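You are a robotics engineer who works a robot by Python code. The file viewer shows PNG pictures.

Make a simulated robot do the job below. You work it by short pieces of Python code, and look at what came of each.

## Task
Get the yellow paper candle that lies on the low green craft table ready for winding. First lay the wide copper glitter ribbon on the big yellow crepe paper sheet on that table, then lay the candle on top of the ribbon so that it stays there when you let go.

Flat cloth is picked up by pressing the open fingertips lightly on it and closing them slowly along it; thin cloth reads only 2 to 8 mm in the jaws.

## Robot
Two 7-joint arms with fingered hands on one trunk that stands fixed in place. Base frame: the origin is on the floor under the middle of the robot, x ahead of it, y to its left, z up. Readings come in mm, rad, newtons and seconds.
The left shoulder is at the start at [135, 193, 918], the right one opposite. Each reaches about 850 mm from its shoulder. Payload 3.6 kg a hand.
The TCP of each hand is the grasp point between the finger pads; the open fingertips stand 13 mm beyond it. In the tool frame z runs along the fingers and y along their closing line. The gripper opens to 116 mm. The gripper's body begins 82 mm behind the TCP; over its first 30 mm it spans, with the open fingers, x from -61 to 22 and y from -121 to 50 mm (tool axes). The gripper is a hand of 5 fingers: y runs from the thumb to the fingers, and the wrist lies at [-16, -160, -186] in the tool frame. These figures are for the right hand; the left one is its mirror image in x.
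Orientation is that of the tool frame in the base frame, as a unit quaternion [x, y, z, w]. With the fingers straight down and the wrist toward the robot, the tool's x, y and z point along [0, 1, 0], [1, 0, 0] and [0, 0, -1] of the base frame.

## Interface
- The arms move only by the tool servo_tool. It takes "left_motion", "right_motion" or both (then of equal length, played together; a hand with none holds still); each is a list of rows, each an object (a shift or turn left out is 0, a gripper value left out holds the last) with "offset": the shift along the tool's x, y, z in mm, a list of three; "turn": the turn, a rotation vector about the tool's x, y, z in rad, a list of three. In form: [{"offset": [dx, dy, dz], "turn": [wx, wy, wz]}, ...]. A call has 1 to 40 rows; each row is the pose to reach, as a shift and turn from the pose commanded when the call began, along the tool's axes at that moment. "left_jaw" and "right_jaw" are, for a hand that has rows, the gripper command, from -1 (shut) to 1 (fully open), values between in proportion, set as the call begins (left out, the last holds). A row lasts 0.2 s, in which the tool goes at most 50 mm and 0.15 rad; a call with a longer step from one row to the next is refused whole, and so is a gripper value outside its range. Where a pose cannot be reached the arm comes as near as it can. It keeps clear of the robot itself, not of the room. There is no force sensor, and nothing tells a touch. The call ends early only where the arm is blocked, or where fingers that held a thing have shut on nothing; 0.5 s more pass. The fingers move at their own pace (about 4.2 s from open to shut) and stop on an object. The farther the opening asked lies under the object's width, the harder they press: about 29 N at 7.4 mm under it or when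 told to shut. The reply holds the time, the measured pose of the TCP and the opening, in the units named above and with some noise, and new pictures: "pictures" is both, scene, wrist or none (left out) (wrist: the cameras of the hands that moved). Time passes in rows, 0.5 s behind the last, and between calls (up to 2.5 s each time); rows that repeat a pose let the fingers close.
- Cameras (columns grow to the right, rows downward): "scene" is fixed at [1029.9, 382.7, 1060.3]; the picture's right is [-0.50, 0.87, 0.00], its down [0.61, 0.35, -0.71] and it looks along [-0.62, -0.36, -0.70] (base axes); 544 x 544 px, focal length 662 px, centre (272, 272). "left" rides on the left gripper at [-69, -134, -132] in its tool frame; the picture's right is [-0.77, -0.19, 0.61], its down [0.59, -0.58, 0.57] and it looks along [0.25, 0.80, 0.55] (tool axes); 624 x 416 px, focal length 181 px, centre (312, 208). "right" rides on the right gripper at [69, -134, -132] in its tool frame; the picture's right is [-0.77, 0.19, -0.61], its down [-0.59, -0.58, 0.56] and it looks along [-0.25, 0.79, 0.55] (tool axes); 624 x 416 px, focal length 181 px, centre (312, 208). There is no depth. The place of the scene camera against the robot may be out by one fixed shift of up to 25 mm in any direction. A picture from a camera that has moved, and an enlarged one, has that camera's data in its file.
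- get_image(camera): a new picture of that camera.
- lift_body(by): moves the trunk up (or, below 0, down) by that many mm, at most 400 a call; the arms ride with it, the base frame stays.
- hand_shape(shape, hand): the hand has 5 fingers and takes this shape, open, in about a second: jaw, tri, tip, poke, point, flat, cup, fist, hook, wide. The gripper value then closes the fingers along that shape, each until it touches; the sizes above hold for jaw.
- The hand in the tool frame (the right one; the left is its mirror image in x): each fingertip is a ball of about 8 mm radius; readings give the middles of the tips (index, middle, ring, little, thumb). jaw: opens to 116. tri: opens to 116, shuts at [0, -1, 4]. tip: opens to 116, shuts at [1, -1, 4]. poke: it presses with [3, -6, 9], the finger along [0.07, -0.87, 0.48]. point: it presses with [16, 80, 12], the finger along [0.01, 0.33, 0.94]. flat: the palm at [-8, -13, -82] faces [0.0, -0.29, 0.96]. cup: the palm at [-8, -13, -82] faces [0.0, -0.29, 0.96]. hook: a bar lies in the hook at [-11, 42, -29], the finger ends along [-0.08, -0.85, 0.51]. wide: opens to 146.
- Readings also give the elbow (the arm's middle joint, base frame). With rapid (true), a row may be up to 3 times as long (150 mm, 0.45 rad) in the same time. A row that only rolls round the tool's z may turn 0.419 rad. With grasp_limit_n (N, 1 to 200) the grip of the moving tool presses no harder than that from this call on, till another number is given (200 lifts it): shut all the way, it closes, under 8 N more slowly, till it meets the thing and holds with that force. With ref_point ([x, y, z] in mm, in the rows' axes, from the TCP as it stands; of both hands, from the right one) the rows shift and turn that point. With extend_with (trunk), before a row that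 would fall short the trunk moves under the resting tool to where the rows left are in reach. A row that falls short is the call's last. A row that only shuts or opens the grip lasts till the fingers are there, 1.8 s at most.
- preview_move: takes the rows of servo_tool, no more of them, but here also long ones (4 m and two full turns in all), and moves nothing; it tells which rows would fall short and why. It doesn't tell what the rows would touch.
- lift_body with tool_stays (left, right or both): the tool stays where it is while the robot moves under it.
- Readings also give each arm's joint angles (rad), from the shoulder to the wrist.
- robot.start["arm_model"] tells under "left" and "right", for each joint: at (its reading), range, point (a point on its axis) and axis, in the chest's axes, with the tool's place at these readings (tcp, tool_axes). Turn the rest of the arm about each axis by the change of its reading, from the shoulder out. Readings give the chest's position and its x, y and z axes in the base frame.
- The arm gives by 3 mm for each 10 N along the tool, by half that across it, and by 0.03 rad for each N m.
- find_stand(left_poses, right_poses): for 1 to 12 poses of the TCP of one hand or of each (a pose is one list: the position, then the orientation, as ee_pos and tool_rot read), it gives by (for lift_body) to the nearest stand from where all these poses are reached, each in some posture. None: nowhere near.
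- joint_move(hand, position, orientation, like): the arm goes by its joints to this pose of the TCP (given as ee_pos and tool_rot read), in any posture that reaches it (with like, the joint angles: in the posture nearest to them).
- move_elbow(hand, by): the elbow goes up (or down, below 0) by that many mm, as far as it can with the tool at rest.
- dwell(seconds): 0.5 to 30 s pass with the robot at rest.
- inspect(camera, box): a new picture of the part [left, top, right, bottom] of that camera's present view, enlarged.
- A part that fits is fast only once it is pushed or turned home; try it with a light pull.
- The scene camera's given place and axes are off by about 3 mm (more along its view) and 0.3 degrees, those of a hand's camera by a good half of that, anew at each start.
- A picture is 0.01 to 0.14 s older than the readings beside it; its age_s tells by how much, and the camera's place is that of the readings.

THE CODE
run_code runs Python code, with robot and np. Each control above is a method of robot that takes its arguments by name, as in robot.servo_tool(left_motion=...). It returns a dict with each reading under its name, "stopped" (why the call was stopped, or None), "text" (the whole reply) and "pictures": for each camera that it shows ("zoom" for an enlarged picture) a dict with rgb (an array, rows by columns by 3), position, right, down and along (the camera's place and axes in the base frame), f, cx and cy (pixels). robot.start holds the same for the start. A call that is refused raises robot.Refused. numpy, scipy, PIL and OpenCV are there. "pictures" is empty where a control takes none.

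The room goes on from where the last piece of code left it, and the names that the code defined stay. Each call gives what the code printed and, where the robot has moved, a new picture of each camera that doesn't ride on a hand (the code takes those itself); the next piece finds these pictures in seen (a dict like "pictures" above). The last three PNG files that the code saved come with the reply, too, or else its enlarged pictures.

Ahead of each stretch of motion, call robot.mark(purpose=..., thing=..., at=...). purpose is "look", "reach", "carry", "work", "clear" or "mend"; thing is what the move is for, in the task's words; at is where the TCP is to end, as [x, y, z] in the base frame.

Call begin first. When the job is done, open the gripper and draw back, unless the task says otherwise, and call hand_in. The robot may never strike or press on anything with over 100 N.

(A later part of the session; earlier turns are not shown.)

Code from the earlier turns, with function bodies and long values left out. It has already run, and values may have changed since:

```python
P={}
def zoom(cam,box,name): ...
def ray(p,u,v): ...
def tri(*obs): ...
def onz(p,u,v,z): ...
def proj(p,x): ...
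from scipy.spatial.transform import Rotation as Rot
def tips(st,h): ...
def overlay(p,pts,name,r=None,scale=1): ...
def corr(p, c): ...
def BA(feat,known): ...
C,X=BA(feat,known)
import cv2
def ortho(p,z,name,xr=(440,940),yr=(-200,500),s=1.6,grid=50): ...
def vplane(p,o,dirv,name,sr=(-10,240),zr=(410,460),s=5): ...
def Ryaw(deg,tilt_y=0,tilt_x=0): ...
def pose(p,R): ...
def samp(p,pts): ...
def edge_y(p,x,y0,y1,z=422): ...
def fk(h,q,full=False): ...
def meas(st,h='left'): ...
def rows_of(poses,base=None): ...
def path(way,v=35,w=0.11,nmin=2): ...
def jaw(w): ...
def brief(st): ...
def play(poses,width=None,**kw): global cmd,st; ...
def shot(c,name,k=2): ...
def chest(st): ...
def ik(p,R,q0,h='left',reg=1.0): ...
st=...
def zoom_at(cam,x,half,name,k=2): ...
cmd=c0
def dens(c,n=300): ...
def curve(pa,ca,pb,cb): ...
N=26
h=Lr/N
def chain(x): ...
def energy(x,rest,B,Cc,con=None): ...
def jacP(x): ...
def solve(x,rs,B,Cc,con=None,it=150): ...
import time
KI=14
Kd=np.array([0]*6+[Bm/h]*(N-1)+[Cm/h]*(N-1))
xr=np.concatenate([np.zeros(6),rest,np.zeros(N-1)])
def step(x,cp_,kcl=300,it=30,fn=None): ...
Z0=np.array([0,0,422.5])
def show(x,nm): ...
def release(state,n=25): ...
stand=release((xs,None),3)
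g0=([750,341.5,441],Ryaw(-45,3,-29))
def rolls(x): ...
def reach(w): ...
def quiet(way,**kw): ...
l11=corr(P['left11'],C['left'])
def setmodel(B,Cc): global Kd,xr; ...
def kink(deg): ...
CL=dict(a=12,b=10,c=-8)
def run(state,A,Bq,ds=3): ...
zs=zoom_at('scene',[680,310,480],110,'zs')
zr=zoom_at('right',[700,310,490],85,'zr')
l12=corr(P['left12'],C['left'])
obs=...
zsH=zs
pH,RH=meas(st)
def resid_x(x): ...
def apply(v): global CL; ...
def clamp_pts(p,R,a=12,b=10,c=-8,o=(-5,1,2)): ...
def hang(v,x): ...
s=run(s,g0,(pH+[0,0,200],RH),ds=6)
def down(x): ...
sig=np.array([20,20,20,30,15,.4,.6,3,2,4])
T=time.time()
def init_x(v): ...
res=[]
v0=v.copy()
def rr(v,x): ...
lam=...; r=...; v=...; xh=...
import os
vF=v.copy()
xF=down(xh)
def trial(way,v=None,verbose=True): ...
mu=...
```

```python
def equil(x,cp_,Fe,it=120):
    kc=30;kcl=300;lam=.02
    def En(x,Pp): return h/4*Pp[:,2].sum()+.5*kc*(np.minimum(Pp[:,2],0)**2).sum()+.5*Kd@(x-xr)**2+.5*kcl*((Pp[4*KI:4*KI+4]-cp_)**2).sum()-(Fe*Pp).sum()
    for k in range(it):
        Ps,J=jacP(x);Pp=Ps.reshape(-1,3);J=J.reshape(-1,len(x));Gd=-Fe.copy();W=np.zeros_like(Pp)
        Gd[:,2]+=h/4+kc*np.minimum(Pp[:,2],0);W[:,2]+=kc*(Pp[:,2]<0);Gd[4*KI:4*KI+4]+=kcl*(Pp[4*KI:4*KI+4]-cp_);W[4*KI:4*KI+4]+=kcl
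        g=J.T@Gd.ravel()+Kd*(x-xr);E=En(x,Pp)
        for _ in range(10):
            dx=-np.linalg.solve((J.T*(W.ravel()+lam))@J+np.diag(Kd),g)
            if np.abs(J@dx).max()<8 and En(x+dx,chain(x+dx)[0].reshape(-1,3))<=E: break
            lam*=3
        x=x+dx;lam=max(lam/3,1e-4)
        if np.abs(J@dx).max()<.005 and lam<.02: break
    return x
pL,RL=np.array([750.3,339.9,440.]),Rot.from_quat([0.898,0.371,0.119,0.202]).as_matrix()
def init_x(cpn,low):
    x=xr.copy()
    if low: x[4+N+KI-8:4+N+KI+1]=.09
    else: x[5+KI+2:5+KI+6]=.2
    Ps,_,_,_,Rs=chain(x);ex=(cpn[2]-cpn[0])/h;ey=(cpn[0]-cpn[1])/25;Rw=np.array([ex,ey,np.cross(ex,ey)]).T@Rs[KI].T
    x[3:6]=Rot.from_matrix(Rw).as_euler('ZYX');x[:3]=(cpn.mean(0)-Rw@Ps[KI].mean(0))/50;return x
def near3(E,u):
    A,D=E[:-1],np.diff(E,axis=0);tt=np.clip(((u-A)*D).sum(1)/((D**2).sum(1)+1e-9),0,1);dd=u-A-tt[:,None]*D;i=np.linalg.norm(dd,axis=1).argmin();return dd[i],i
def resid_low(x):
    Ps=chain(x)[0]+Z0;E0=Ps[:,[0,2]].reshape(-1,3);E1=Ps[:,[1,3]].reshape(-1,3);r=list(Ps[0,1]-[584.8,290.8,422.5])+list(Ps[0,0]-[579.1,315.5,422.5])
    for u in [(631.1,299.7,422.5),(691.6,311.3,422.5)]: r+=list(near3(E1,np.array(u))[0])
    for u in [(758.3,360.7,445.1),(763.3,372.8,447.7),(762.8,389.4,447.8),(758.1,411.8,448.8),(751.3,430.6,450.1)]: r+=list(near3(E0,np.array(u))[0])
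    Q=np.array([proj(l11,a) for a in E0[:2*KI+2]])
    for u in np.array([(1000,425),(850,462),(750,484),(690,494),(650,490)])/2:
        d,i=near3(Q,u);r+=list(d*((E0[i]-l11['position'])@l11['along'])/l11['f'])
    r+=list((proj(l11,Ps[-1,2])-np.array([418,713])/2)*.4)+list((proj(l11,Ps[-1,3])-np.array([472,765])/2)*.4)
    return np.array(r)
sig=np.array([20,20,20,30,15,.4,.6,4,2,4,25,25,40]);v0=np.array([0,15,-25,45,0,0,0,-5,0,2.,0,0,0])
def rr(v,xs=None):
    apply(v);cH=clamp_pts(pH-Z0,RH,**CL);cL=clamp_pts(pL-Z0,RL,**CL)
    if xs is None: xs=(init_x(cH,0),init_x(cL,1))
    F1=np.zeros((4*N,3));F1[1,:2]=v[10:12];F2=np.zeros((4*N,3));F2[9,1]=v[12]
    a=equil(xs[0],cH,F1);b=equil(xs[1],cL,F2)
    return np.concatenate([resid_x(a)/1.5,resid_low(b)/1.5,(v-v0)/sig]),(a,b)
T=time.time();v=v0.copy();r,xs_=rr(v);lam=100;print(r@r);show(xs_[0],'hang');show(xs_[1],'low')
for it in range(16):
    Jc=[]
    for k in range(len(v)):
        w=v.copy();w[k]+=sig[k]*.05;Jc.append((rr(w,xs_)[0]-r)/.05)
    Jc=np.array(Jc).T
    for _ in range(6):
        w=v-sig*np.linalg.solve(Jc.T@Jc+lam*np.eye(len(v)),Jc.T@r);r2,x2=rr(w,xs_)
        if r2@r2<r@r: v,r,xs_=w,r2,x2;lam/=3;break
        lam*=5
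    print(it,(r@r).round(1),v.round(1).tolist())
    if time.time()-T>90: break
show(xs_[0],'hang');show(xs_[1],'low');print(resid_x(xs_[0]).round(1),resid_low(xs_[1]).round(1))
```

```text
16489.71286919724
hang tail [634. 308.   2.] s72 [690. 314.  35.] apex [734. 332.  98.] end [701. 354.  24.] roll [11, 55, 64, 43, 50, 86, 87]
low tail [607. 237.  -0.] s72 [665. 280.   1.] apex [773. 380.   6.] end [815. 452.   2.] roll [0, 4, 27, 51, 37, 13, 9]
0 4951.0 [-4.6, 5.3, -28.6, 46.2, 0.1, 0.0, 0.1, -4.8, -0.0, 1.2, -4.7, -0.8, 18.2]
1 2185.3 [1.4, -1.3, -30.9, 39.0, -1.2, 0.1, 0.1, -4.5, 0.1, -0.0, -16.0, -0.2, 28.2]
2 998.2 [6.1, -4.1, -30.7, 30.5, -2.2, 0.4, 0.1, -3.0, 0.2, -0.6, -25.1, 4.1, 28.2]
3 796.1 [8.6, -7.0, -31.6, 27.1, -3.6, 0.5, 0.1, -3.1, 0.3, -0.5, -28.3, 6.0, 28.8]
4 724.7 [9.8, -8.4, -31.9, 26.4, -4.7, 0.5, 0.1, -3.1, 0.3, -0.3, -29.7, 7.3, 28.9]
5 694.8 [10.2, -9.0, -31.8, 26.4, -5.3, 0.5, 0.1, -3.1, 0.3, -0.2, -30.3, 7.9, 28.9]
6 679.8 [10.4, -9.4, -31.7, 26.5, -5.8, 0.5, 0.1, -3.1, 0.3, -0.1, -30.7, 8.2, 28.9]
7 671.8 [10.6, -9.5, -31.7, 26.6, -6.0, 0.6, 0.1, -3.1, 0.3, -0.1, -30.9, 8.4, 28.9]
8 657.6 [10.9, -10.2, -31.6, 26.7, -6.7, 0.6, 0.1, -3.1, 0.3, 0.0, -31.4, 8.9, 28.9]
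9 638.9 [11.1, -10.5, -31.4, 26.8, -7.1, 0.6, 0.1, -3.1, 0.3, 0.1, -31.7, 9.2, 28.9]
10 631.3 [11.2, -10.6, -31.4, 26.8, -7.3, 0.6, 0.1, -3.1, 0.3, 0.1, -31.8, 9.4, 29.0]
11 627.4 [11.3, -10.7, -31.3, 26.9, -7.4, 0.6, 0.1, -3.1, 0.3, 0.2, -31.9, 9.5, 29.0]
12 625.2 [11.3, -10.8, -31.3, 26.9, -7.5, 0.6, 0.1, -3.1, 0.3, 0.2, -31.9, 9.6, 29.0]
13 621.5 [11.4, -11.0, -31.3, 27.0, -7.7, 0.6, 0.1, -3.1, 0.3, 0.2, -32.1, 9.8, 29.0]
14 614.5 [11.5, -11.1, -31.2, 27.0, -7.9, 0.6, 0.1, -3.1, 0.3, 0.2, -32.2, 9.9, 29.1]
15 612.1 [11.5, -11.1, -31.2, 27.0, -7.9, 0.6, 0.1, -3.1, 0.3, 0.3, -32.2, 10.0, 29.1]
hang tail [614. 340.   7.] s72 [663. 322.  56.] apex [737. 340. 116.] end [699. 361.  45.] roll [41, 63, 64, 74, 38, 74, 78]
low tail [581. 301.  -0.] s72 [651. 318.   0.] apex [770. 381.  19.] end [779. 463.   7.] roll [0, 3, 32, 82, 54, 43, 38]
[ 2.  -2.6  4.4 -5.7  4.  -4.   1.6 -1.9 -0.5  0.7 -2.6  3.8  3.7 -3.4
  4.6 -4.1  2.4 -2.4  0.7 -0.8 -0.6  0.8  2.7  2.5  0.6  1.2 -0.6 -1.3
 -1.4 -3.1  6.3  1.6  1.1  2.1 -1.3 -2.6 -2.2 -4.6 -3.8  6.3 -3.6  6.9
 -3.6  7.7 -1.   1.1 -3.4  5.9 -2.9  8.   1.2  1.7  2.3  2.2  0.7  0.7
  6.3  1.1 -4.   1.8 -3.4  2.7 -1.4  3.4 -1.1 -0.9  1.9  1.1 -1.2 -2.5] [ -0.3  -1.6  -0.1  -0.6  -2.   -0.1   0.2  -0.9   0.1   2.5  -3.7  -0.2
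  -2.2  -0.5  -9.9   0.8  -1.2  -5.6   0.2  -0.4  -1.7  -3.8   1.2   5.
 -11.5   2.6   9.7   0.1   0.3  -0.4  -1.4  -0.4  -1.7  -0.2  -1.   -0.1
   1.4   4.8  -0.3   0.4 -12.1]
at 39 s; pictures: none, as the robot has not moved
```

```python
sig=np.array([20,10,10,15,15,.5,.8,4,2,4,25,25,40])
def fit(v0_,nit=10,tmax=40):
    global v0
    v0=np.array(v0_,float);T=time.time();v=v0.copy();r,xs_=rr(v);lam=30;print('start',r@r)
    for it in range(nit):
        Jc=[]
        for k in range(len(v)):
            w=v.copy();w[k]+=sig[k]*.15;Jc.append((rr(w,xs_)[0]-r)/.15)
        Jc=np.array(Jc).T
        for _ in range(6):
            w=v-sig*np.linalg.solve(Jc.T@Jc+lam*np.eye(len(v)),Jc.T@r);r2,x2=rr(w,xs_)
            if r2@r2<r@r: v,r,xs_=w,r2,x2;lam/=4;break
            lam*=4
        if time.time()-T>tmax: break
    print(it,(r@r).round(1),v.round(1).tolist());show(xs_[0],'hang');show(xs_[1],'low');print(np.sqrt((resid_x(xs_[0])**2).mean()),np.sqrt((resid_low(xs_[1])**2).mean()))
    return v,xs_
fA=fit([5,-14,-42,86,0,.5,.3,-5,-2,2,0,0,0])
fB=fit([0,0,-42,86,25,.5,.3,-5,-2,2,0,0,0])
```

```text
start 15547.297744150186
9 364.5 [13.9, -15.0, -64.8, 61.4, -3.6, 0.9, -0.0, -1.7, -2.5, 7.2, -10.3, -2.3, 2.9]
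hang tail [612. 343.   6.] s72 [658. 320.  56.] apex [739. 340. 114.] end [700. 364.  44.] roll [42, 61, 60, 94, 35, 65, 69]
low tail [582. 302.  -0.] s72 [652. 318.   1.] apex [770. 381.  16.] end [769. 464.   8.] roll [0, 8, 35, 96, 58, 48, 42]
2.552611373239382 2.870507214160765
start 16163.56173826029
9 349.4 [15.6, -20.7, -63.9, 63.7, -9.6, 1.0, -0.0, 1.3, -1.3, 7.8, -20.3, 2.7, 0.4]
hang tail [615. 344.   8.] s72 [659. 319.  59.] apex [739. 341. 114.] end [700. 364.  44.] roll [47, 61, 62, 98, 35, 63, 67]
low tail [585. 303.  -0.] s72 [655. 319.   2.] apex [771. 383.  16.] end [764. 466.   8.] roll [0, 11, 41, 99, 56, 46, 41]
2.4864372880752947 2.7058098295979147
at 39 s; pictures: none, as the robot has not moved
```

```python
def balls(p,R,w):
    f=7.3+w/2 if w>=0 else 7.3+w*.8;t=-8.5-max(w,0)/2
    L=[(x,f+dy,z+dz) for x,z in [(-9,5),(10,4.7),(27,-.5)] for dy,dz in [(0,0),(8,-4),(16,-9)]]+[(0,t+dy,3.5+dz) for dy,dz in [(0,0),(0,-8),(0,-16),(-6,-26),(-14,-35)]]
    return np.array(p)-Z0+np.array(L)@R.T
def contacts(Ps,Bs,r=7):
    o=Ps[:,1];ex=(Ps[:,3]-o)/h;ey=(Ps[:,0]-o)/25;D=Bs[:,None]-o[None]
    a=np.clip((D*ex).sum(-1),0,h);b=np.clip((D*ey).sum(-1),0,25);V=a[...,None]*ex+b[...,None]*ey-D;d=np.linalg.norm(V,axis=-1)
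    I=np.nonzero(d<r);return I[1],a[I]/h,b[I]/25,V[I]/d[I][:,None],r-d[I]
def stepb(x,Bs,fn,it=20):
    P0=chain(x)[0].reshape(-1,3);kc=30;kb=200
    if fn is None: fn=-kc*np.minimum(P0[:,2],0)
    def En(x,Ps):
        Pp=Ps.reshape(-1,3);d=np.sqrt(((Pp-P0)[:,:2]**2).sum(1)+.03**2)
        return h/4*Pp[:,2].sum()+.5*kc*(np.minimum(Pp[:,2],0)**2).sum()+.5*Kd@(x-xr)**2+mu*fn@d+.5*kb*(contacts(Ps,Bs)[4]**2).sum()+.5*.02*((Pp-P0)**2).sum()
    for k in range(it):
        Ps,J4=jacP(x);Pp=Ps.reshape(-1,3);J=J4.reshape(-1,len(x));dd=(Pp-P0);d=np.sqrt((dd[:,:2]**2).sum(1)+.03**2)
        Gd=.02*dd;W=np.full_like(Pp,.02);Gd[:,2]+=h/4+kc*np.minimum(Pp[:,2],0);W[:,2]+=kc*(Pp[:,2]<0)
        Gd[:,:2]+=(mu*fn/d)[:,None]*dd[:,:2];W[:,:2]+=(mu*fn/d)[:,None]
        g=J.T@Gd.ravel()+Kd*(x-xr);H=(J.T*W.ravel())@J+np.diag(Kd)
        for i,a,b,n,pen in zip(*contacts(Ps,Bs)):
            jn=n@np.tensordot([(1-a)*b,(1-a)*(1-b),a*b,a*(1-b)],J4[i],1);g-=kb*pen*jn;H+=kb*np.outer(jn,jn)
        dx=-np.linalg.solve(H,g);E=En(x,Ps);al=min(1,2.5/(np.abs(J4[11:20].reshape(-1,len(x))@dx).max()+1e-9))
        while al>.005 and En(x+al*dx,chain(x+al*dx)[0])>E: al/=2.5
        x=x+al*dx
        if np.abs(J@dx).max()<.03: break
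    return x,.5*fn+.5*np.minimum(-kc*np.minimum(chain(x)[0].reshape(-1,3)[:,2],0),80)
def lay(way,f,verbose=True):
    apply(f[0]);s=(f[1][0],None);prev=(pH,RH)
    for w in way:
        s=run(s,prev,w,ds=4);prev=w
        if verbose: show(s[0],str(np.round(w[0]).tolist()))
    return s
def letgo(s,p,R,seq,verbose=True):
    kink(None);Kd[4+N+KI+1]=Kd[-1];xr[:]=0;x,fn=s;p0=np.array(p,float);w0=-7
    for dp,w in seq:
        p1=np.array(p)+dp;n=int(max(abs(w-w0)/2,np.linalg.norm(p1-p0)/2))+2
        for u in np.arange(1,n+1)/n: x,fn=stepb(x,balls(p0+(p1-p0)*u,R,w0+(w-w0)*u),fn)
        p0,w0=p1,w
        if verbose: show(x,f'   open {w} {dp}')
    s=release((x,fn),15)
    if verbose: show(s[0],'   free')
    return s
for mu in [0.5,0.9]:
    for wy in [[([735,280,530],Ryaw(-52,8,-33)),([742,295,490],Ryaw(-52,8,-35)),([745,350,447],Ryaw(-50,8,-37))],
               [([730,265,545],Ryaw(-45,4,-36)),([745,285,490],Ryaw(-45,0,-38)),([745,350,447],Ryaw(-42,0,-38))],
               [([735,270,545],Ryaw(-35,0,-36)),([750,285,490],Ryaw(-35,-5,-38)),([745,350,447],Ryaw(-35,-5,-38))]]:
        print('==',mu,[reach(w) for w in wy]);s=lay(wy,fA);_=letgo(s,*wy[-1],[([-3,8,0],10),([-8,18,3],20),([-12,25,8],40),([-25,40,40],50)])
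```

```text
== 0.5 [np.float64(517.0), np.float64(551.0), np.float64(601.0)]
[735, 280, 530] tail [615. 344.   4.] s72 [671. 317.  37.] apex [744. 318.  94.] end [705. 342.  25.] roll [28, 60, 63, 94, 36, 65, 69]
[742, 295, 490] tail [598. 347.   7.] s72 [670. 341.  11.] apex [756. 334.  61.] end [707. 372.   8.] roll [32, 54, 83, 95, 47, 75, 87]
[745, 350, 447] tail [576. 345.  -0.] s72 [648. 349.   0.] apex [770. 387.  26.] end [708. 378.   8.] roll [0, 2, 29, 95, 58, 121, 135]
   open 10 [-3, 8, 0] tail [575. 341.  -0.] s72 [646. 348.   1.] apex [777. 390.  13.] end [705. 431.  11.] roll [0, 7, 38, 64, 84, 118, 120]
   open 20 [-8, 18, 3] tail [575. 342.  -0.] s72 [646. 348.   3.] apex [776. 388.  12.] end [715. 444.  11.] roll [0, 14, 46, 70, 87, 115, 117]
   open 40 [-12, 25, 8] tail [575. 343.  -0.] s72 [646. 347.   3.] apex [776. 388.  12.] end [718. 447.  11.] roll [0, 15, 47, 70, 88, 114, 116]
   open 50 [-25, 40, 40] tail [575. 343.  -0.] s72 [646. 347.   3.] apex [775. 388.  12.] end [721. 451.  11.] roll [0, 15, 48, 71, 89, 113, 115]
   free tail [575. 344.  -0.] s72 [646. 347.   3.] apex [775. 387.  12.] end [723. 452.  11.] roll [0, 15, 49, 72, 90, 112, 114]
== 0.5 [np.float64(489.0), np.float64(551.0), np.float64(597.0)]
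[730, 265, 545] tail [628. 341.   6.] s72 [670. 306.  50.] apex [737. 303. 107.] end [697. 327.  38.] roll [38, 63, 64, 89, 37, 66, 70]
[745, 285, 490] tail [608. 347.   6.] s72 [679. 335.   9.] apex [761. 324.  58.] end [709. 361.   8.] roll [28, 48, 80, 87, 51, 85, 102]
[745, 350, 447] tail [575. 338.  -0.] s72 [647. 344.   0.] apex [770. 388.  23.] end [705. 368.   8.] roll [0, 1, 28, 89, 60, 130, 139]
   open 10 [-3, 8, 0] tail [583. 329.  -0.] s72 [653. 346.   0.] apex [776. 393.  21.] end [702. 394.  -0.] roll [0, 2, 24, 26, 35, 173, 179]
   open 20 [-8, 18, 3] tail [586. 326.  -0.] s72 [654. 349.   0.] apex [775. 396.  23.] end [702. 394.  -0.] roll [0, 1, 11, 12, 23, 177, 179]
   open 40 [-12, 25, 8] tail [594. 329.  -0.] s72 [662. 352.   0.] apex [778. 395.  32.] end [709. 393.  -0.] roll [0, 1, 5, 6, 18, 175, 179]
   open 50 [-25, 40, 40] tail [602. 329.  -0.] s72 [667. 359.  -0.] apex [794. 418.  16.] end [723. 392.  -0.] roll [0, 0, 1, 0, 1, 179, 179]
   free tail [602. 329.  -0.] s72 [667. 359.  -0.] apex [794. 418.  16.] end [723. 392.  -0.] roll [0, 0, 1, 0, 2, 179, 179]
== 0.5 [np.float64(471.0), np.float64(533.0), np.float64(586.0)]
[735, 270, 545] tail [631. 341.   5.] s72 [675. 307.  50.] apex [738. 309. 106.] end [695. 329.  38.] roll [35, 62, 63, 86, 38, 67, 70]
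[750, 285, 490] tail [613. 347.   5.] s72 [682. 331.   8.] apex [762. 325.  56.] end [707. 362.   8.] roll [23, 44, 77, 84, 54, 85, 99]
[745, 350, 447] tail [575. 332.  -0.] s72 [647. 340.   0.] apex [768. 389.  21.] end [699. 374.   9.] roll [0, 1, 30, 86, 64, 127, 135]
   open 10 [-3, 8, 0] tail [574. 320.  -0.] s72 [643. 340.  -0.] apex [772. 390.  26.] end [702. 397.  -0.] roll [0, 0, 18, 26, 27, 172, 179]
   open 20 [-8, 18, 3] tail [577. 317.  -0.] s72 [644. 342.  -0.] apex [772. 396.  31.] end [705. 395.  -0.] roll [0, 0, 10, 14, 16, 174, 179]
   open 40 [-12, 25, 8] tail [585. 319.  -0.] s72 [652. 345.  -0.] apex [777. 396.  41.] end [719. 394.  -0.] roll [0, 0, 3, 5, 8, 174, 179]
   open 50 [-25, 40, 40] tail [592. 318.  -0.] s72 [656. 350.  -0.] apex [788. 415.  26.] end [731. 394.  -0.] roll [0, 0, 0, 2, 3, 179, 179]
   free tail [592. 318.  -0.] s72 [656. 350.  -0.] apex [788. 415.  26.] end [731. 394.  -0.] roll [0, 0, 0, 2, 3, 179, 179]
== 0.9 [np.float64(517.0), np.float64(551.0), np.float64(601.0)]
[735, 280, 530] tail [615. 344.   4.] s72 [671. 317.  37.] apex [744. 318.  94.] end [705. 342.  25.] roll [28, 60, 63, 94, 36, 65, 69]
[742, 295, 490] tail [609. 340.   6.] s72 [681. 346.   9.] apex [758. 334.  62.] end [709. 364.   7.] roll [31, 52, 87, 94, 46, 82, 105]
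[745, 350, 447] tail [601. 332.   5.] s72 [669. 356.   8.] apex [770. 386.  27.] end [709. 367.   7.] roll [26, 41, 94, 98, 55, 130, 142]
   open 10 [-3, 8, 0] tail [599. 331.  -0.] s72 [665. 359.   3.] apex [773. 416.  14.] end [706. 376.  -0.] roll [0, 8, 19, 12, 15, 179, 179]
   open 20 [-8, 18, 3] tail [599. 332.  -0.] s72 [666. 358.   1.] apex [775. 416.  12.] end [706. 376.  -0.] roll [0, 7, 28, 22, 29, 179, 179]
   open 40 [-12, 25, 8] tail [599. 332.  -0.] s72 [666. 358.  -0.] apex [776. 416.  10.] end [706. 376.  -0.] roll [0, 0, 20, 22, 30, 179, 179]
   open 50 [-25, 40, 40] tail [600. 328.  -0.] s72 [665. 359.  -0.] apex [776. 418.   6.] end [705. 377.  -0.] roll [0, 0, 0, 6, 10, 179, 179]
   free tail [600. 328.  -0.] s72 [665. 360.  -0.] apex [776. 418.   6.] end [705. 377.  -0.] roll [0, 0, 0, 4, 6, 179, 179]
== 0.9 [np.float64(489.0), np.float64(551.0), np.float64(597.0)]
[730, 265, 545] tail [626. 340.   6.] s72 [669. 305.  51.] apex [737. 303. 107.] end [697. 327.  38.] roll [39, 62, 64, 89, 37, 66, 70]
[745, 285, 490] tail [622. 338.   3.] s72 [693. 332.   6.] apex [762. 324.  58.] end [710. 354.   7.] roll [16, 35, 91, 86, 50, 89, 113]
[745, 350, 447] tail [605. 314.   4.] s72 [669. 346.   7.] apex [771. 386.  23.] end [709. 357.   6.] roll [18, 35, 89, 92, 55, 140, 147]
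   open 10 [-3, 8, 0] tail [603. 312.  -0.] s72 [665. 348.   1.] apex [765. 415.  11.] end [707. 359.  -0.] roll [0, 4, 18, 10, 8, 179, 179]
   open 20 [-8, 18, 3] tail [603. 312.  -0.] s72 [666. 348.   1.] apex [766. 415.   9.] end [707. 359.  -0.] roll [0, 5, 25, 16, 19, 179, 179]
   open 40 [-12, 25, 8] tail [603. 312.  -0.] s72 [666. 347.  -0.] apex [766. 416.   7.] end [707. 359.  -0.] roll [0, 0, 13, 13, 16, 179, 179]
   open 50 [-25, 40, 40] tail [605. 310.  -0.] s72 [665. 349.  -0.] apex [767. 416.   5.] end [707. 359.  -0.] roll [0, 0, -1, 1, -7, -179, -179]
   free tail [605. 309.  -0.] s72 [665. 349.  -0.] apex [767. 416.   5.] end [707. 360.  -0.] roll [0, 0, -2, 0, -11, -179, -179]
== 0.9 [np.float64(471.0), np.float64(533.0), np.float64(586.0)]
[735, 270, 545] tail [629. 340.   6.] s72 [674. 307.  50.] apex [738. 309. 106.] end [695. 329.  38.] roll [36, 61, 63, 86, 38, 67, 70]
[750, 285, 490] tail [627. 339.   2.] s72 [697. 327.   4.] apex [763. 326.  56.] end [707. 355.   8.] roll [9, 27, 90, 83, 53, 90, 110]
[745, 350, 447] tail [607. 298.   3.] s72 [668. 335.   6.] apex [770. 387.  22.] end [707. 358.   7.] roll [14, 31, 83, 89, 58, 138, 145]
   open 10 [-3, 8, 0] tail [606. 296.  -0.] s72 [665. 337.   1.] apex [763. 413.  13.] end [705. 360.  -0.] roll [0, 4, 17, 11, 12, 179, 179]
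   open 20 [-8, 18, 3] tail [606. 296.  -0.] s72 [665. 336.  -0.] apex [764. 414.  11.] end [705. 360.  -0.] roll [0, 0, 13, 12, 14, 179, 179]
   open 40 [-12, 25, 8] tail [606. 296.  -0.] s72 [665. 336.  -0.] apex [765. 415.   9.] end [705. 360.  -0.] roll [0, 0, 11, 14, 18, 179, 179]
   open 50 [-25, 40, 40] tail [607. 295.  -0.] s72 [665. 337.  -0.] apex [765. 415.   7.] end [704. 361.  -0.] roll [0, 0, 0, 6, 8, 179, 179]
   free tail [607. 294.  -0.] s72 [665. 337.  -0.] apex [765. 415.   7.] end [704. 361.  -0.] roll [0, 0, 0, 4, 4, 179, 179]
at 39 s; pictures: none, as the robot has not moved
```

```python
sheet=np.array([[587,226],[843,240],[815,315],[793,381],[778,383],[772,425],[745,425],[550,363]],np.float32)
def margin(x): return min(cv2.pointPolygonTest(sheet,(float(a),float(b)),True) for a,b in chain(x)[0].reshape(-1,3)[:,:2])
def ev(wy,seq,cases=((0.4,0),(0.65,1),(0.95,0))):
    global mu
    for mu,fi in cases:
        s=lay(wy,[fA,fB][fi],False);r0=rolls(s[0]);s=letgo(s,*wy[-1],seq,False);show(s[0],f'  mu{mu} held {r0[[6,11,17,23]].round()} margin {margin(s[0]):.0f}')
T=time.time()
seq=[([-3,5,0],10),([-7,12,3],20),([-10,16,9],44),([-22,28,45],56)]
for wy in [[([727,243,552],Ryaw(-25,-5,-36)),([745,265,490],Ryaw(-25,-8,-37)),([745,330,447],Ryaw(-27,-8,-37))],
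           [([727,243,552],Ryaw(-25,-5,-36)),([745,265,490],Ryaw(-25,-15,-37)),([745,330,447],Ryaw(-25,-18,-37))],
           [([727,243,552],Ryaw(-25,5,-36)),([745,265,490],Ryaw(-28,5,-37)),([745,330,447],Ryaw(-32,5,-37))],
           [([727,250,552],Ryaw(-15,0,-36)),([745,272,490],Ryaw(-18,0,-37)),([742,332,447],Ryaw(-20,0,-37))]]:
    print([reach(w) for w in wy]);ev(wy,seq)
print(time.time()-T)
```

```text
[np.float64(429.0), np.float64(493.0), np.float64(555.0)]
  mu0.4 held [  2.  30.  75. 123.] margin -8 tail [574. 286.  11.] s72 [645. 296.  12.] apex [750. 365.  12.] end [682. 412.  12.] roll [116, 109, 95, 88, 89, 97, 99]
  mu0.65 held [ 87.  65.  70. 130.] margin 17 tail [600. 276.  12.] s72 [671. 271.  12.] apex [754. 370.  12.] end [673. 382.  12.] roll [92, 89, 91, 90, 88, 97, 99]
  mu0.95 held [ 89.  66.  67. 134.] margin 24 tail [625. 315.  12.] s72 [679. 270.  12.] apex [762. 364.  12.] end [681. 357.  12.] roll [94, 88, 92, 91, 88, 98, 100]
[np.float64(429.0), np.float64(513.0), np.float64(578.0)]
  mu0.4 held [  4.  35.  81. 126.] margin -14 tail [568. 287.  10.] s72 [639. 297.  11.] apex [753. 363.  12.] end [697. 424.  12.] roll [121, 112, 97, 88, 88, 97, 99]
  mu0.65 held [ 88.  72.  69. 136.] margin 18 tail [599. 281.  12.] s72 [670. 277.  12.] apex [759. 368.  12.] end [678. 383.  12.] roll [91, 89, 90, 90, 88, 96, 99]
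  mu0.95 held [ 93.  74.  65. 140.] margin 21 tail [634. 321.  12.] s72 [686. 273.  12.] apex [778. 348.  12.] end [697. 362.  12.] roll [93, 89, 90, 90, 88, 97, 99]
[np.float64(404.0), np.float64(470.0), np.float64(536.0)]
  mu0.4 held [ 81.  46.  68. 128.] margin 9 tail [593. 269.  12.] s72 [664. 275.  12.] apex [735. 374.  12.] end [652. 385.  12.] roll [91, 89, 90, 89, 89, 96, 98]
  mu0.65 held [ 85.  56.  68. 129.] margin 27 tail [605. 266.  12.] s72 [676. 269.  12.] apex [741. 377.  12.] end [661. 356.  12.] roll [92, 88, 92, 90, 88, 99, 101]
  mu0.95 held [ 85.  52.  68. 131.] margin 28 tail [605. 280.  12.] s72 [674. 266.  12.] apex [746. 370.  12.] end [667. 347.  12.] roll [93, 88, 94, 91, 87, 102, 104]
[np.float64(391.0), np.float64(456.0), np.float64(511.0)]
  mu0.4 held [ 85.  48.  71. 125.] margin 13 tail [594. 263.  12.] s72 [665. 273.  12.] apex [728. 375.  12.] end [645. 378.  12.] roll [91, 89, 90, 89, 89, 96, 97]
  mu0.65 held [ 88.  59.  71. 125.] margin 29 tail [604. 274.  12.] s72 [675. 267.  12.] apex [735. 376.  12.] end [655. 358.  12.] roll [93, 89, 91, 90, 88, 98, 100]
  mu0.95 held [ 87.  53.  70. 127.] margin 30 tail [604. 282.  12.] s72 [673. 266.  12.] apex [739. 373.  13.] end [666. 338.  12.] roll [93, 88, 93, 92, 87, 101, 103]
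37.13769745826721
at 39 s; pictures: none, as the robot has not moved
```

```python
import shutil;print(shutil.which('gcc'),shutil.which('cc'))
MASK=(np.arange(N)[:,None]>=np.arange(1,N)[None]).astype(float)
def chain(x):
    cz,sz,cy,sy,cx,sx=np.cos(x[3]),np.sin(x[3]),np.cos(x[4]),np.sin(x[4]),np.cos(x[5]),np.sin(x[5])
    M=np.zeros((N,3,3));M[0]=[[cz*cy,cz*sy*sx-sz*cx,cz*sy*cx+sz*sx],[sz*cy,sz*sy*sx+cz*cx,sz*sy*cx-cz*sx],[-sy,cy*sx,cy*cx]]
    cb,sb,ct,st_=np.cos(x[6:5+N]),np.sin(x[6:5+N]),np.cos(x[5+N:]),np.sin(x[5+N:])
    M[1:,0,0]=cb;M[1:,0,1]=sb*st_;M[1:,0,2]=sb*ct;M[1:,1,1]=ct;M[1:,1,2]=-st_;M[1:,2,0]=-sb;M[1:,2,1]=cb*st_;M[1:,2,2]=cb*ct
    k=1
    while k<N: M[k:]=M[:-k]@M[k:];k*=2
    e=h*M[:,:,0];q=x[:3]*50+np.cumsum(e,0);org=q-e;w=12.5*M[:,:,1];Ps=np.empty((N,4,3));Ps[:,0]=org+w;Ps[:,1]=org-w;Ps[:,2]=q+w;Ps[:,3]=q-w
    ax=np.empty((N-1,2,3));ax[:,0]=M[:-1,:,1];ax[:,1]=M[1:,:,0]
    return Ps,ax,org,np.array([[0,0,1.],[-sz,cz,0],M[0,:,0]]),M
MK=np.repeat(np.hstack([np.ones((N,3)),MASK,MASK]),4,0)
def jacP(x):
    Ps,ax,org,a0,_=chain(x);A=np.vstack([a0,ax[:,0],ax[:,1]]).T;O=np.vstack([org[[0,0,0]],org[1:],org[1:]]).T;Pp=Ps.reshape(-1,3)
    D=[(Pp[:,k,None]-O[k])*MK for k in range(3)];J=np.empty((4*N,3,len(x)));J[:,:,:3]=50*np.eye(3)
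    J[:,0,3:]=A[1]*D[2]-A[2]*D[1];J[:,1,3:]=A[2]*D[0]-A[0]*D[2];J[:,2,3:]=A[0]*D[1]-A[1]*D[0]
    return Ps,J.reshape(N,4,3,-1)
def mk(u):
    wy=[([u[0],u[1],u[2]],Ryaw(u[3],u[4],-36)),([u[5],u[6],485],Ryaw(u[7],u[8],-38)),([u[9],u[10],u[11]],Ryaw(u[12],u[13],-38))]
    seq=[([u[14]*.4,u[15]*.4,0],10),([u[14],u[15],2],20),([u[14]-2,u[15]+3,10],44)]
    return wy,seq
def score(u,cases):
    global mu
    wy,seq=mk(u);sc=[]
    if max(reach(w) for w in wy)>603: return [9]
    for mu,fi in cases:
        s=lay(wy,[fA,fB][fi],False);r0=np.unwrap(rolls(s[0]),period=360);s=letgo(s,*wy[-1],seq,False);r=rolls(s[0])
        sc.append(round(abs(r[14])/90+abs(r[6])/90+max(0,8-margin(s[0]))/25+(r0[17]+180-r0[23])/200,2))
        if sc[-1]>2: break
    return sc
CASES=((0.65,1),(0.45,0),(0.9,0))
u0=np.array([730,255,545,-35,0,750,270,-35,-5,745,330,446,-35,-5,-7,14.]);sd=np.array([18,20,12,12,8,15,15,10,8,10,10,2,10,8,10,8])
rng=np.random.default_rng(0);LOG=[]
def search(u0,sd,tmax):
    T=time.time()
    while time.time()-T<tmax:
        u=u0+sd*rng.standard_normal(16);u[11]=max(u[11],445);sc=score(u,CASES);LOG.append((sum(sc)+2.7*(3-len(sc)),sc,u))
    LOG.sort(key=lambda t:t[0]);print(len(LOG))
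    for a,b,c in LOG[:8]: print(round(a,2),[float(t) for t in b],c.round().astype(int).tolist())
search(u0,sd,110)
```

```text
None None
220
1.96 [0.68, 0.64, 0.64] [723, 228, 532, -27, 2, 736, 278, -20, -15, 746, 350, 447, -27, -7, -15, 23]
2.65 [0.79, 1.09, 0.77] [708, 256, 545, -53, -6, 743, 247, -47, 7, 735, 321, 445, -23, 2, -4, 15]
2.92 [1.18, 1.11, 0.63] [718, 271, 523, -20, -2, 745, 257, -36, 7, 747, 321, 445, -30, -4, -10, 19]
3.24 [1.09, 1.31, 0.84] [749, 244, 525, -48, 8, 745, 248, -37, 9, 761, 325, 447, -29, -17, -12, 11]
3.5 [0.67, 0.51, 2.32] [735, 245, 533, -14, -1, 778, 260, -22, -7, 749, 342, 447, -27, -18, -12, 30]
3.62 [0.55, 0.61, 2.46] [727, 213, 532, -13, -14, 770, 266, -55, 7, 758, 325, 448, -39, -5, -5, 12]
3.69 [1.26, 1.39, 1.04] [739, 287, 536, -36, 9, 728, 275, -38, -12, 746, 336, 445, -31, -4, -19, 26]
4.07 [0.71, 0.7, 2.66] [697, 244, 522, -38, -7, 742, 269, -33, -5, 758, 354, 448, -37, 1, -14, 7]
at 39 s; pictures: none, as the robot has not moved
```

```python
um=np.mean([c for a,b,c in LOG[:7]],0);print(um.round())
LOG0=LOG;LOG=[];search(um,sd*.6,130)
print(np.mean([a<3.5 for a,b,c in LOG]))
```

```text
[728. 249. 532. -30.  -0. 749. 261. -37.  -1. 749. 331. 446. -29.  -7.
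 -11.  19.]
154
1.69 [0.57, 0.59, 0.53] [725, 248, 518, -26, 1, 752, 253, -41, -8, 749, 349, 447, -17, -11, -10, 24]
1.76 [0.55, 0.73, 0.48] [717, 260, 532, -18, -9, 760, 253, -41, -11, 752, 329, 448, -28, -12, -17, 14]
1.77 [0.6, 0.55, 0.62] [732, 235, 526, -29, 8, 764, 262, -30, -14, 747, 330, 447, -34, -12, -17, 22]
1.77 [0.54, 0.72, 0.51] [721, 235, 523, -34, -3, 751, 250, -40, -4, 744, 339, 447, -16, -4, -9, 26]
1.88 [0.61, 0.88, 0.39] [739, 249, 529, -43, 3, 750, 245, -44, -5, 746, 326, 447, -35, -10, -17, 23]
1.91 [0.64, 0.66, 0.61] [705, 255, 534, -31, 1, 756, 254, -34, 6, 751, 333, 446, -37, 0, -13, 20]
1.94 [0.52, 0.94, 0.48] [733, 258, 533, -29, -3, 755, 256, -33, -3, 744, 334, 448, -24, -9, -19, 12]
1.95 [0.52, 0.92, 0.51] [723, 247, 538, -37, 2, 759, 252, -35, 0, 743, 332, 446, -34, -9, -17, 21]
0.2077922077922078
at 39 s; pictures: none, as the robot has not moved
```

```python
um=np.mean([c for a,b,c in LOG[:14]],0);print(um.round())
LOG1=LOG;LOG=[];search(um,sd*.5,110)
print(np.mean([a<3.5 for a,b,c in LOG]))
um=np.mean([c for a,b,c in LOG[:16]],0);print(um.round())
wy,seq=mk(um)
for mu,fi in CASES:
    print(mu);s=lay(wy,[fA,fB][fi]);_=letgo(s,*wy[-1],seq)
```

```text
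[727. 249. 526. -30.   1. 754. 256. -37.  -4. 750. 334. 447. -29.  -7.
 -13.  20.]
108
1.6 [0.56, 0.54, 0.5] [715, 239, 521, -27, -3, 750, 242, -42, -4, 750, 340, 447, -21, -15, -8, 19]
1.65 [0.54, 0.66, 0.45] [732, 236, 524, -36, 3, 766, 252, -36, 4, 749, 336, 447, -27, -14, -8, 23]
1.69 [0.57, 0.65, 0.47] [715, 243, 520, -41, 0, 733, 245, -40, -10, 750, 339, 447, -35, -4, -10, 15]
1.7 [0.64, 0.63, 0.43] [726, 260, 529, -34, 0, 765, 242, -30, -6, 754, 332, 448, -26, -15, -22, 19]
1.71 [0.57, 0.66, 0.48] [732, 253, 515, -27, 0, 754, 263, -38, -9, 752, 344, 446, -27, -9, -7, 20]
1.72 [0.57, 0.71, 0.44] [722, 248, 538, -32, -1, 759, 258, -37, -3, 747, 334, 448, -28, -12, -18, 14]
1.75 [0.57, 0.71, 0.47] [726, 256, 513, -29, 5, 756, 254, -35, -5, 748, 336, 447, -31, -13, -6, 16]
1.76 [0.59, 0.64, 0.53] [717, 238, 531, -33, -2, 750, 247, -39, -7, 758, 341, 447, -23, -5, -14, 20]
0.46296296296296297
[725. 248. 524. -32.  -0. 755. 250. -38.  -3. 751. 336. 447. -29. -10.
 -12.  21.]
0.65
[725.0, 248.0, 524.0] tail [631. 348.   5.] s72 [672. 301.  38.] apex [728. 288.  86.] end [683. 307.  18.] roll [32, 64, 74, 90, 38, 65, 69]
[755.0, 250.0, 485.0] tail [633. 347.   3.] s72 [691. 306.  11.] apex [764. 291.  50.] end [701. 322.   9.] roll [15, 41, 79, 89, 60, 94, 105]
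[751.0, 336.0, 447.0] tail [583. 325.  -0.] s72 [655. 331.   0.] apex [762. 375.  14.] end [698. 326.   7.] roll [0, 2, 37, 86, 66, 140, 143]
   open 10 [np.float64(-4.627299173798413), np.float64(8.207260869071982), 0] tail [585. 310.  -0.] s72 [653. 333.  -0.] apex [759. 382.   8.] end [692. 335.  -0.] roll [0, 0, 20, 16, 24, 179, 179]
   open 20 [np.float64(-11.568247934496032), np.float64(20.518152172679955), 2] tail [587. 304.  -0.] s72 [652. 335.   0.] apex [758. 384.   7.] end [692. 335.  -0.] roll [0, -2, 0, -4, -37, -179, -179]
   open 44 [np.float64(-13.568247934496032), np.float64(23.518152172679955), 10] tail [587. 305.  -0.] s72 [653. 334.  -0.] apex [759. 383.   5.] end [692. 335.  -0.] roll [0, 1, 12, 9, 9, 179, 179]
   free tail [587. 304.  -0.] s72 [652. 335.  -0.] apex [760. 384.   4.] end [692. 335.  -0.] roll [0, 0, -3, -2, -31, -179, -179]
0.45
[725.0, 248.0, 524.0] tail [623. 337.   3.] s72 [671. 295.  32.] apex [727. 287.  86.] end [683. 306.  18.] roll [20, 57, 73, 87, 39, 67, 70]
[755.0, 250.0, 485.0] tail [624. 335.   1.] s72 [686. 299.   7.] apex [763. 289.  50.] end [701. 323.   9.] roll [7, 30, 77, 85, 60, 93, 104]
[751.0, 336.0, 447.0] tail [584. 300.  -0.] s72 [654. 316.   0.] apex [760. 374.  14.] end [690. 335.   8.] roll [0, 3, 33, 82, 68, 136, 140]
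   open 10 [np.float64(-4.627299173798413), np.float64(8.207260869071982), 0] tail [582. 286.  -0.] s72 [648. 314.  -0.] apex [757. 378.  11.] end [680. 355.  -0.] roll [0, 0, 16, 26, 44, 176, 179]
   open 20 [np.float64(-11.568247934496032), np.float64(20.518152172679955), 2] tail [584. 281.  -0.] s72 [647. 315.  -0.] apex [756. 381.   9.] end [680. 355.  -0.] roll [0, 0, 3, 5, 17, 179, 179]
   open 44 [np.float64(-13.568247934496032), np.float64(23.518152172679955), 10] tail [583. 281.  -0.] s72 [647. 315.  -0.] apex [757. 381.   8.] end [680. 355.  -0.] roll [0, 0, 4, 8, 22, 179, 179]
   free tail [584. 281.  -0.] s72 [647. 315.  -0.] apex [757. 381.   8.] end [680. 355.  -0.] roll [0, 0, 4, 7, 21, 179, 179]
0.9
[725.0, 248.0, 524.0] tail [622. 340.   4.] s72 [669. 297.  34.] apex [727. 287.  86.] end [683. 306.  18.] roll [23, 58, 75, 87, 39, 67, 70]
[755.0, 250.0, 485.0] tail [625. 337.   1.] s72 [686. 300.   8.] apex [764. 289.  50.] end [701. 320.   9.] roll [6, 31, 78, 85, 60, 95, 108]
[751.0, 336.0, 447.0] tail [583. 305.  -0.] s72 [653. 318.  -0.] apex [763. 372.  13.] end [698. 324.   5.] roll [0, 0, 30, 82, 60, 149, 153]
   open 10 [np.float64(-4.627299173798413), np.float64(8.207260869071982), 0] tail [587. 292.  -0.] s72 [653. 321.  -0.] apex [757. 380.   9.] end [697. 325.  -0.] roll [0, -1, 11, 15, 18, 179, 179]
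   open 20 [np.float64(-11.568247934496032), np.float64(20.518152172679955), 2] tail [590. 288.  -0.] s72 [652. 323.   0.] apex [756. 381.   8.] end [697. 325.  -0.] roll [0, -3, -2, -3, -29, -179, -179]
   open 44 [np.float64(-13.568247934496032), np.float64(23.518152172679955), 10] tail [590. 288.  -0.] s72 [652. 323.  -0.] apex [757. 381.   5.] end [697. 325.  -0.] roll [0, 0, 6, 7, -4, 179, 179]
   free tail [590. 288.  -0.] s72 [652. 323.  -0.] apex [757. 381.   4.] end [697. 325.  -0.] roll [0, 0, -3, -1, -26, -179, -179]
at 39 s; pictures: none, as the robot has not moved
```

```python
R3=Ryaw(-29,-10,-38);W3=np.array([751,337,449.])
c0=cmd
ps=path([([725,250,524],Ryaw(-36,0,-36)),([752,246,486],Ryaw(-38,-4,-38))],v=16,w=.07)
cmd=ps[-1];ps+=path([(W3,R3)],v=14,w=.07);cmd=c0
pv=robot.preview_move(left_motion=rows_of(ps));print(len(ps),pv['text'])
if 'every row' in pv['text']:
    robot.mark(purpose='mend',thing='wide copper glitter ribbon',at=W3.tolist())
    play(ps)
    zl=zoom_at('left',[715,350,440],70,'zl');P['left13']=shot('left','left13');zr=zoom_at('right',[690,320,440],70,'zr')
```

```text
21 every row is in reach
left fingertips at the last pose, as now bent (base frame): [[750.0, 327.0, 447.0], [760.0, 341.0, 445.0], [767.0, 359.0, 447.0], [771.0, 378.0, 457.0], [746.0, 339.0, 441.0]]
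stopped None t 43.8
{'left_ee_pos': [752.8, 337.3, 447.8], 'left_tool_rot': [0.828, 0.452, 0.093, 0.32], 'left_width': 0.2, 'left_fingertips': [[-9.2, 1.9, 5.2], [9.5, 1.6, 5.1], [28.0, 0.6, -0.9], [44.2, 3.8, -17.2], [-0.3, -8.0, 2.6]], 'left_joint angles': [0.902, 1.091, -0.639, 0.864, 0.182, 0.878, 1.051], 'left_elbow': [329.1, 427.1, 646.6]}
tips [[751.1, 326.8, 446.2], [761.6, 342.1, 443.5], [768.9, 360.1, 445.1], [773.2, 379.2, 457.5], [748.3, 339.0, 440.9]]
err [ 1.8  0.3 -1.2] [ 0.003  0.001 -0.005]
at 44 s; pictures: scene, zl.png, left13.png, zr.png
```

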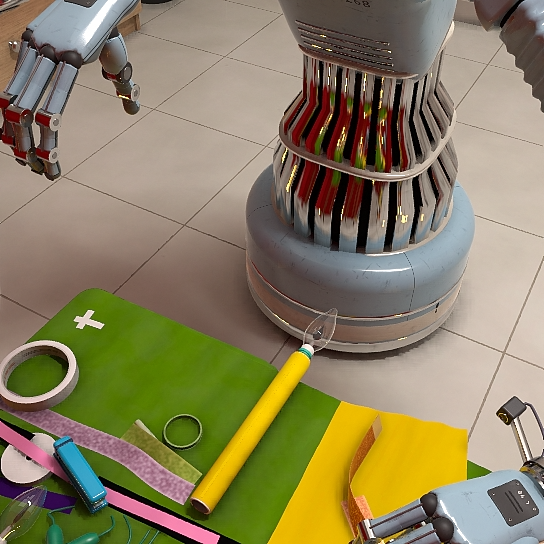

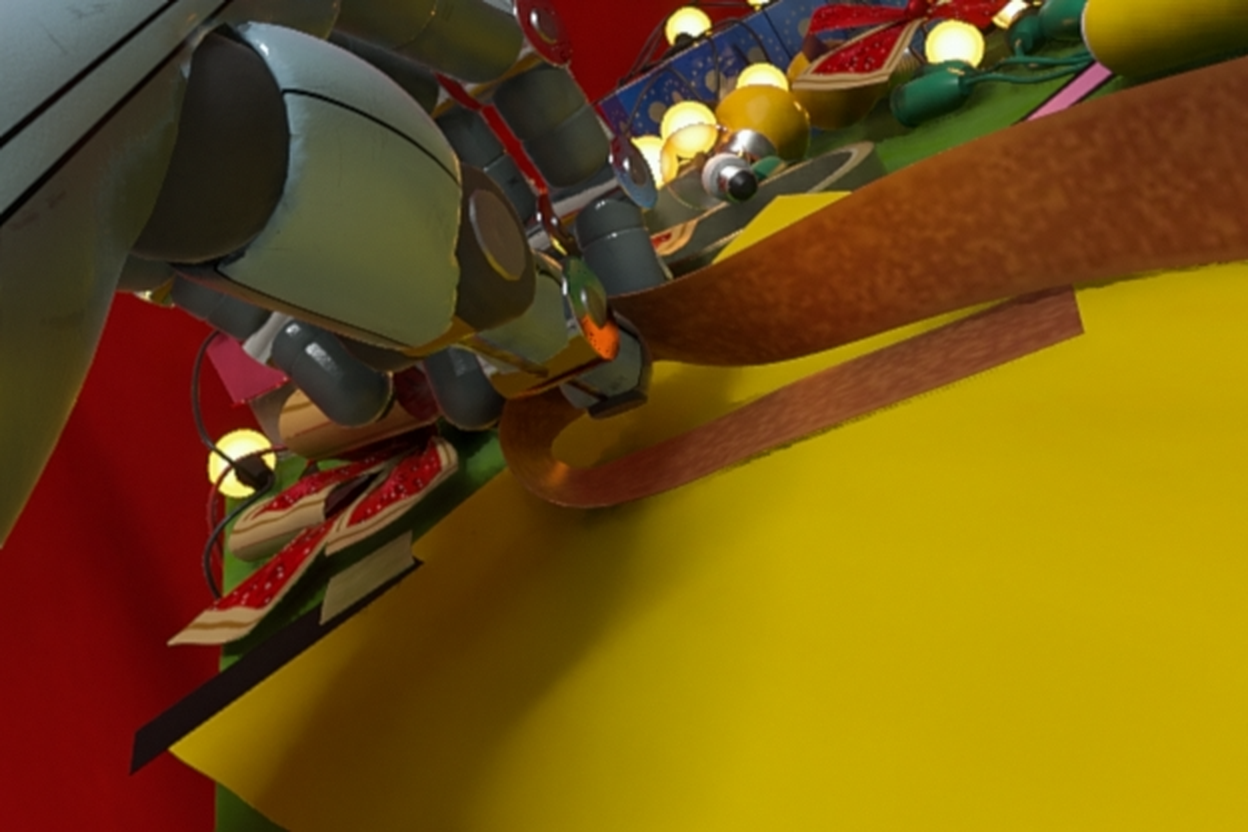

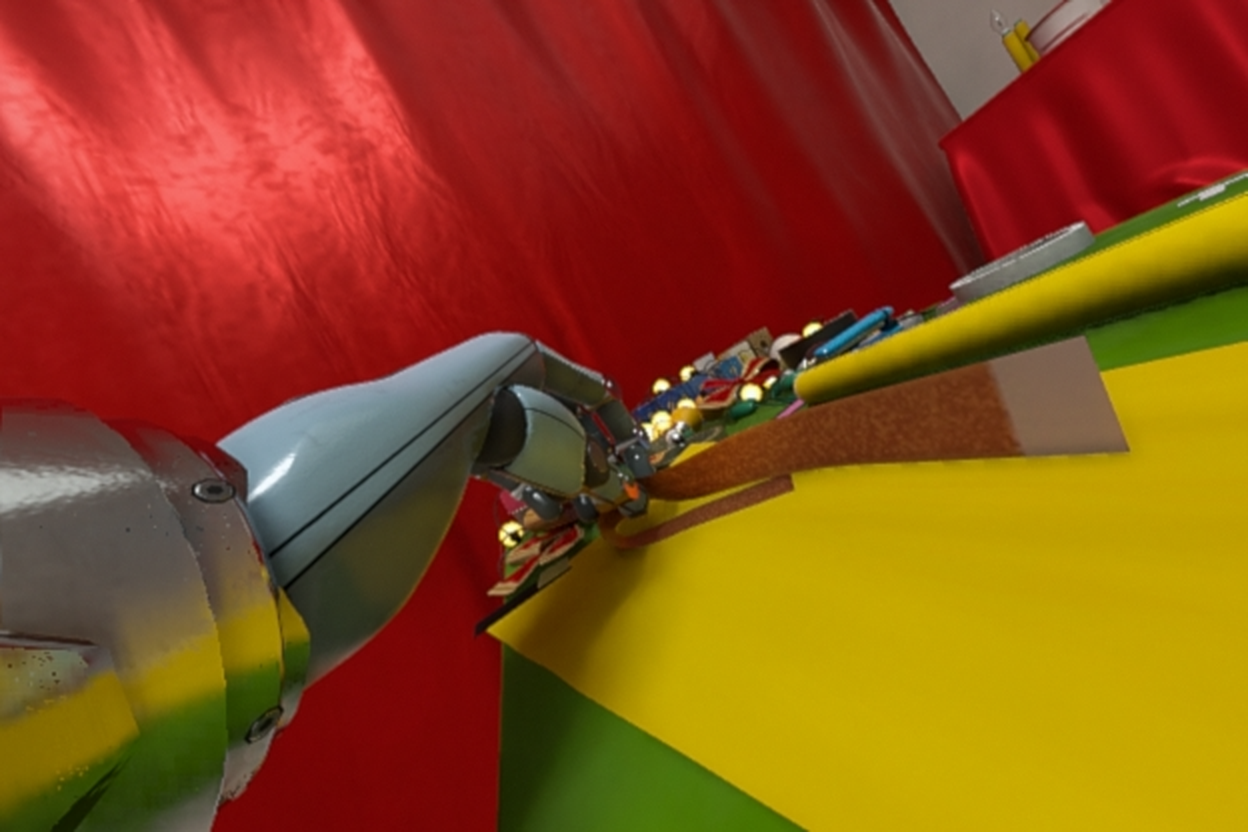

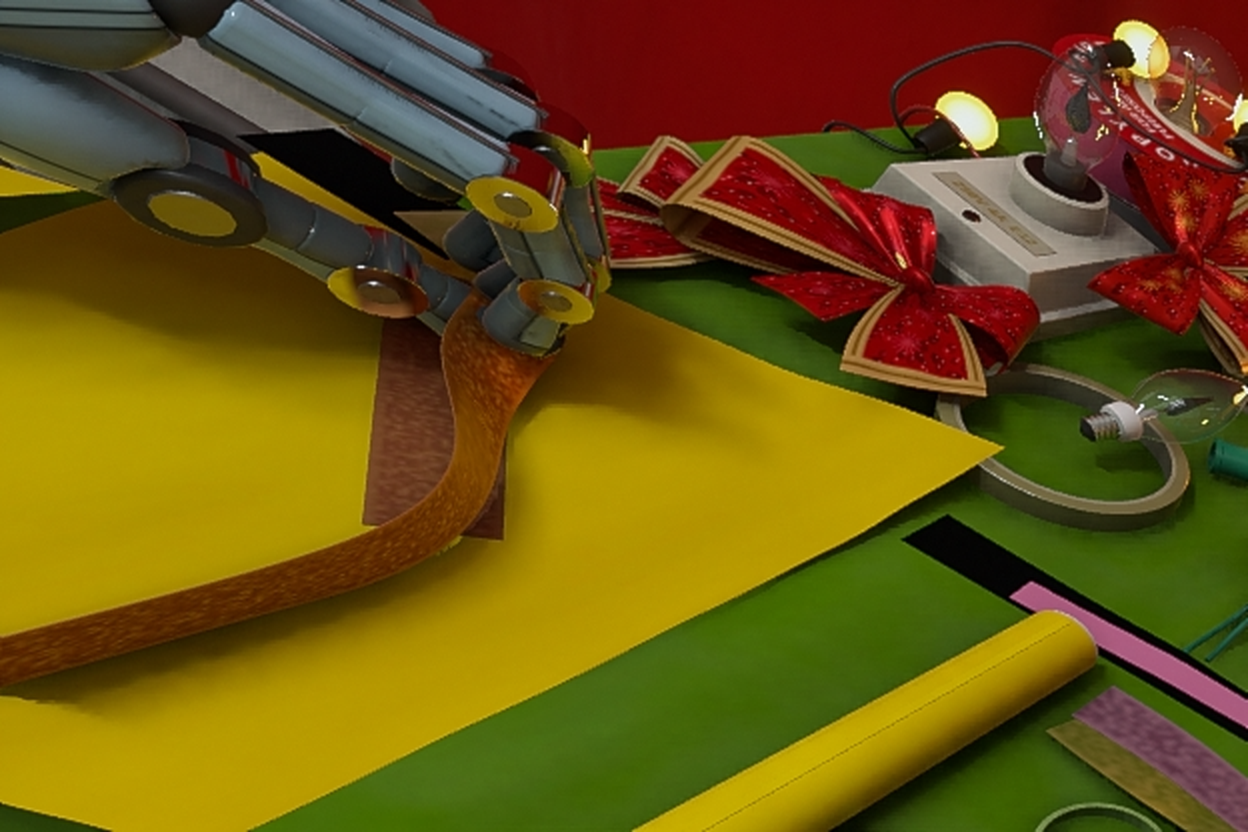

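```python
l13=corr(P['left13'],C['left']);zl13,zr13=zl,zr
zs=zoom_at('scene',[670,290,440],70,'zs')
print('lower edge');curve(zl,[(660,362),(740,366),(830,348),(920,320),(1020,295),(1130,278),(1248,262)],zr,[(565,345),(545,372),(515,410),(503,450),(490,505),(455,545),(380,582),(280,608),(150,642),(0,686)])
print('upper edge');curve(zl,[(620,296),(700,268),(800,217),(900,168),(1000,130),(1120,90),(1248,60)],zr,[(475,288),(448,325),(442,360),(453,420),(448,470),(420,505),(370,535),(270,565),(150,597),(0,638)])
print('tail',onz(l13,1129/2,452/2,422.5),[onz(l13,u/2,v/2,422.5) for u,v in [(1000,458),(900,463),(840,467)]])
print('short',[onz(zr,u/2,v/2,422.8) for u,v in [(361,524),(504,540),(383,322)]],[onz(zl,u/2,v/2,422.8) for u,v in [(1083,332),(1072,286),(800,440),(620,503)]])
```

```text
lower edge
(array([758.7, 326.3, 434. ]), [0.1, 0.1])
(array([742.2, 318.8, 429.2]), [0.0, 0.0])
(array([728. , 308.2, 426.8]), [0.2, 0.2])
(array([715.6, 297.2, 425.7]), [0.1, 0.1])
(array([702.7, 287. , 424. ]), [0.2, 0.2])
(array([686.5, 280.5, 422.4]), [0.1, 0.1])
(array([668.6, 277.8, 422.2]), [0.0, 0.0])
upper edge
(array([738.8, 333.5, 452.1]), [0.0, 0.0])
(array([726.4, 322.8, 450.8]), [0.0, 0.0])
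(array([714.6, 307.9, 451. ]), [0.0, 0.0])
(array([703.5, 294.3, 451.1]), [0.2, 0.2])
(array([691.9, 283.1, 449.7]), [0.1, 0.1])
(array([675.9, 275. , 448.7]), [0.1, 0.1])
(array([658. , 272.5, 447.4]), [0.0, 0.0])
tail [599.3 281.2 422.5] [array([621.2, 280. , 422.5]), array([648.5, 278.7, 422.5]), array([672.6, 278.5, 422.5])]
short [array([680.8, 296.4, 422.8]), array([699.9, 278.4, 422.8]), array([743.2, 362.2, 422.8])] [array([681.3, 296.5, 422.8]), array([695.7, 282.8, 422.8]), array([712.1, 328.2, 422.8]), array([738.2, 351.5, 422.8])]
at 44 s; pictures: zs.png
```

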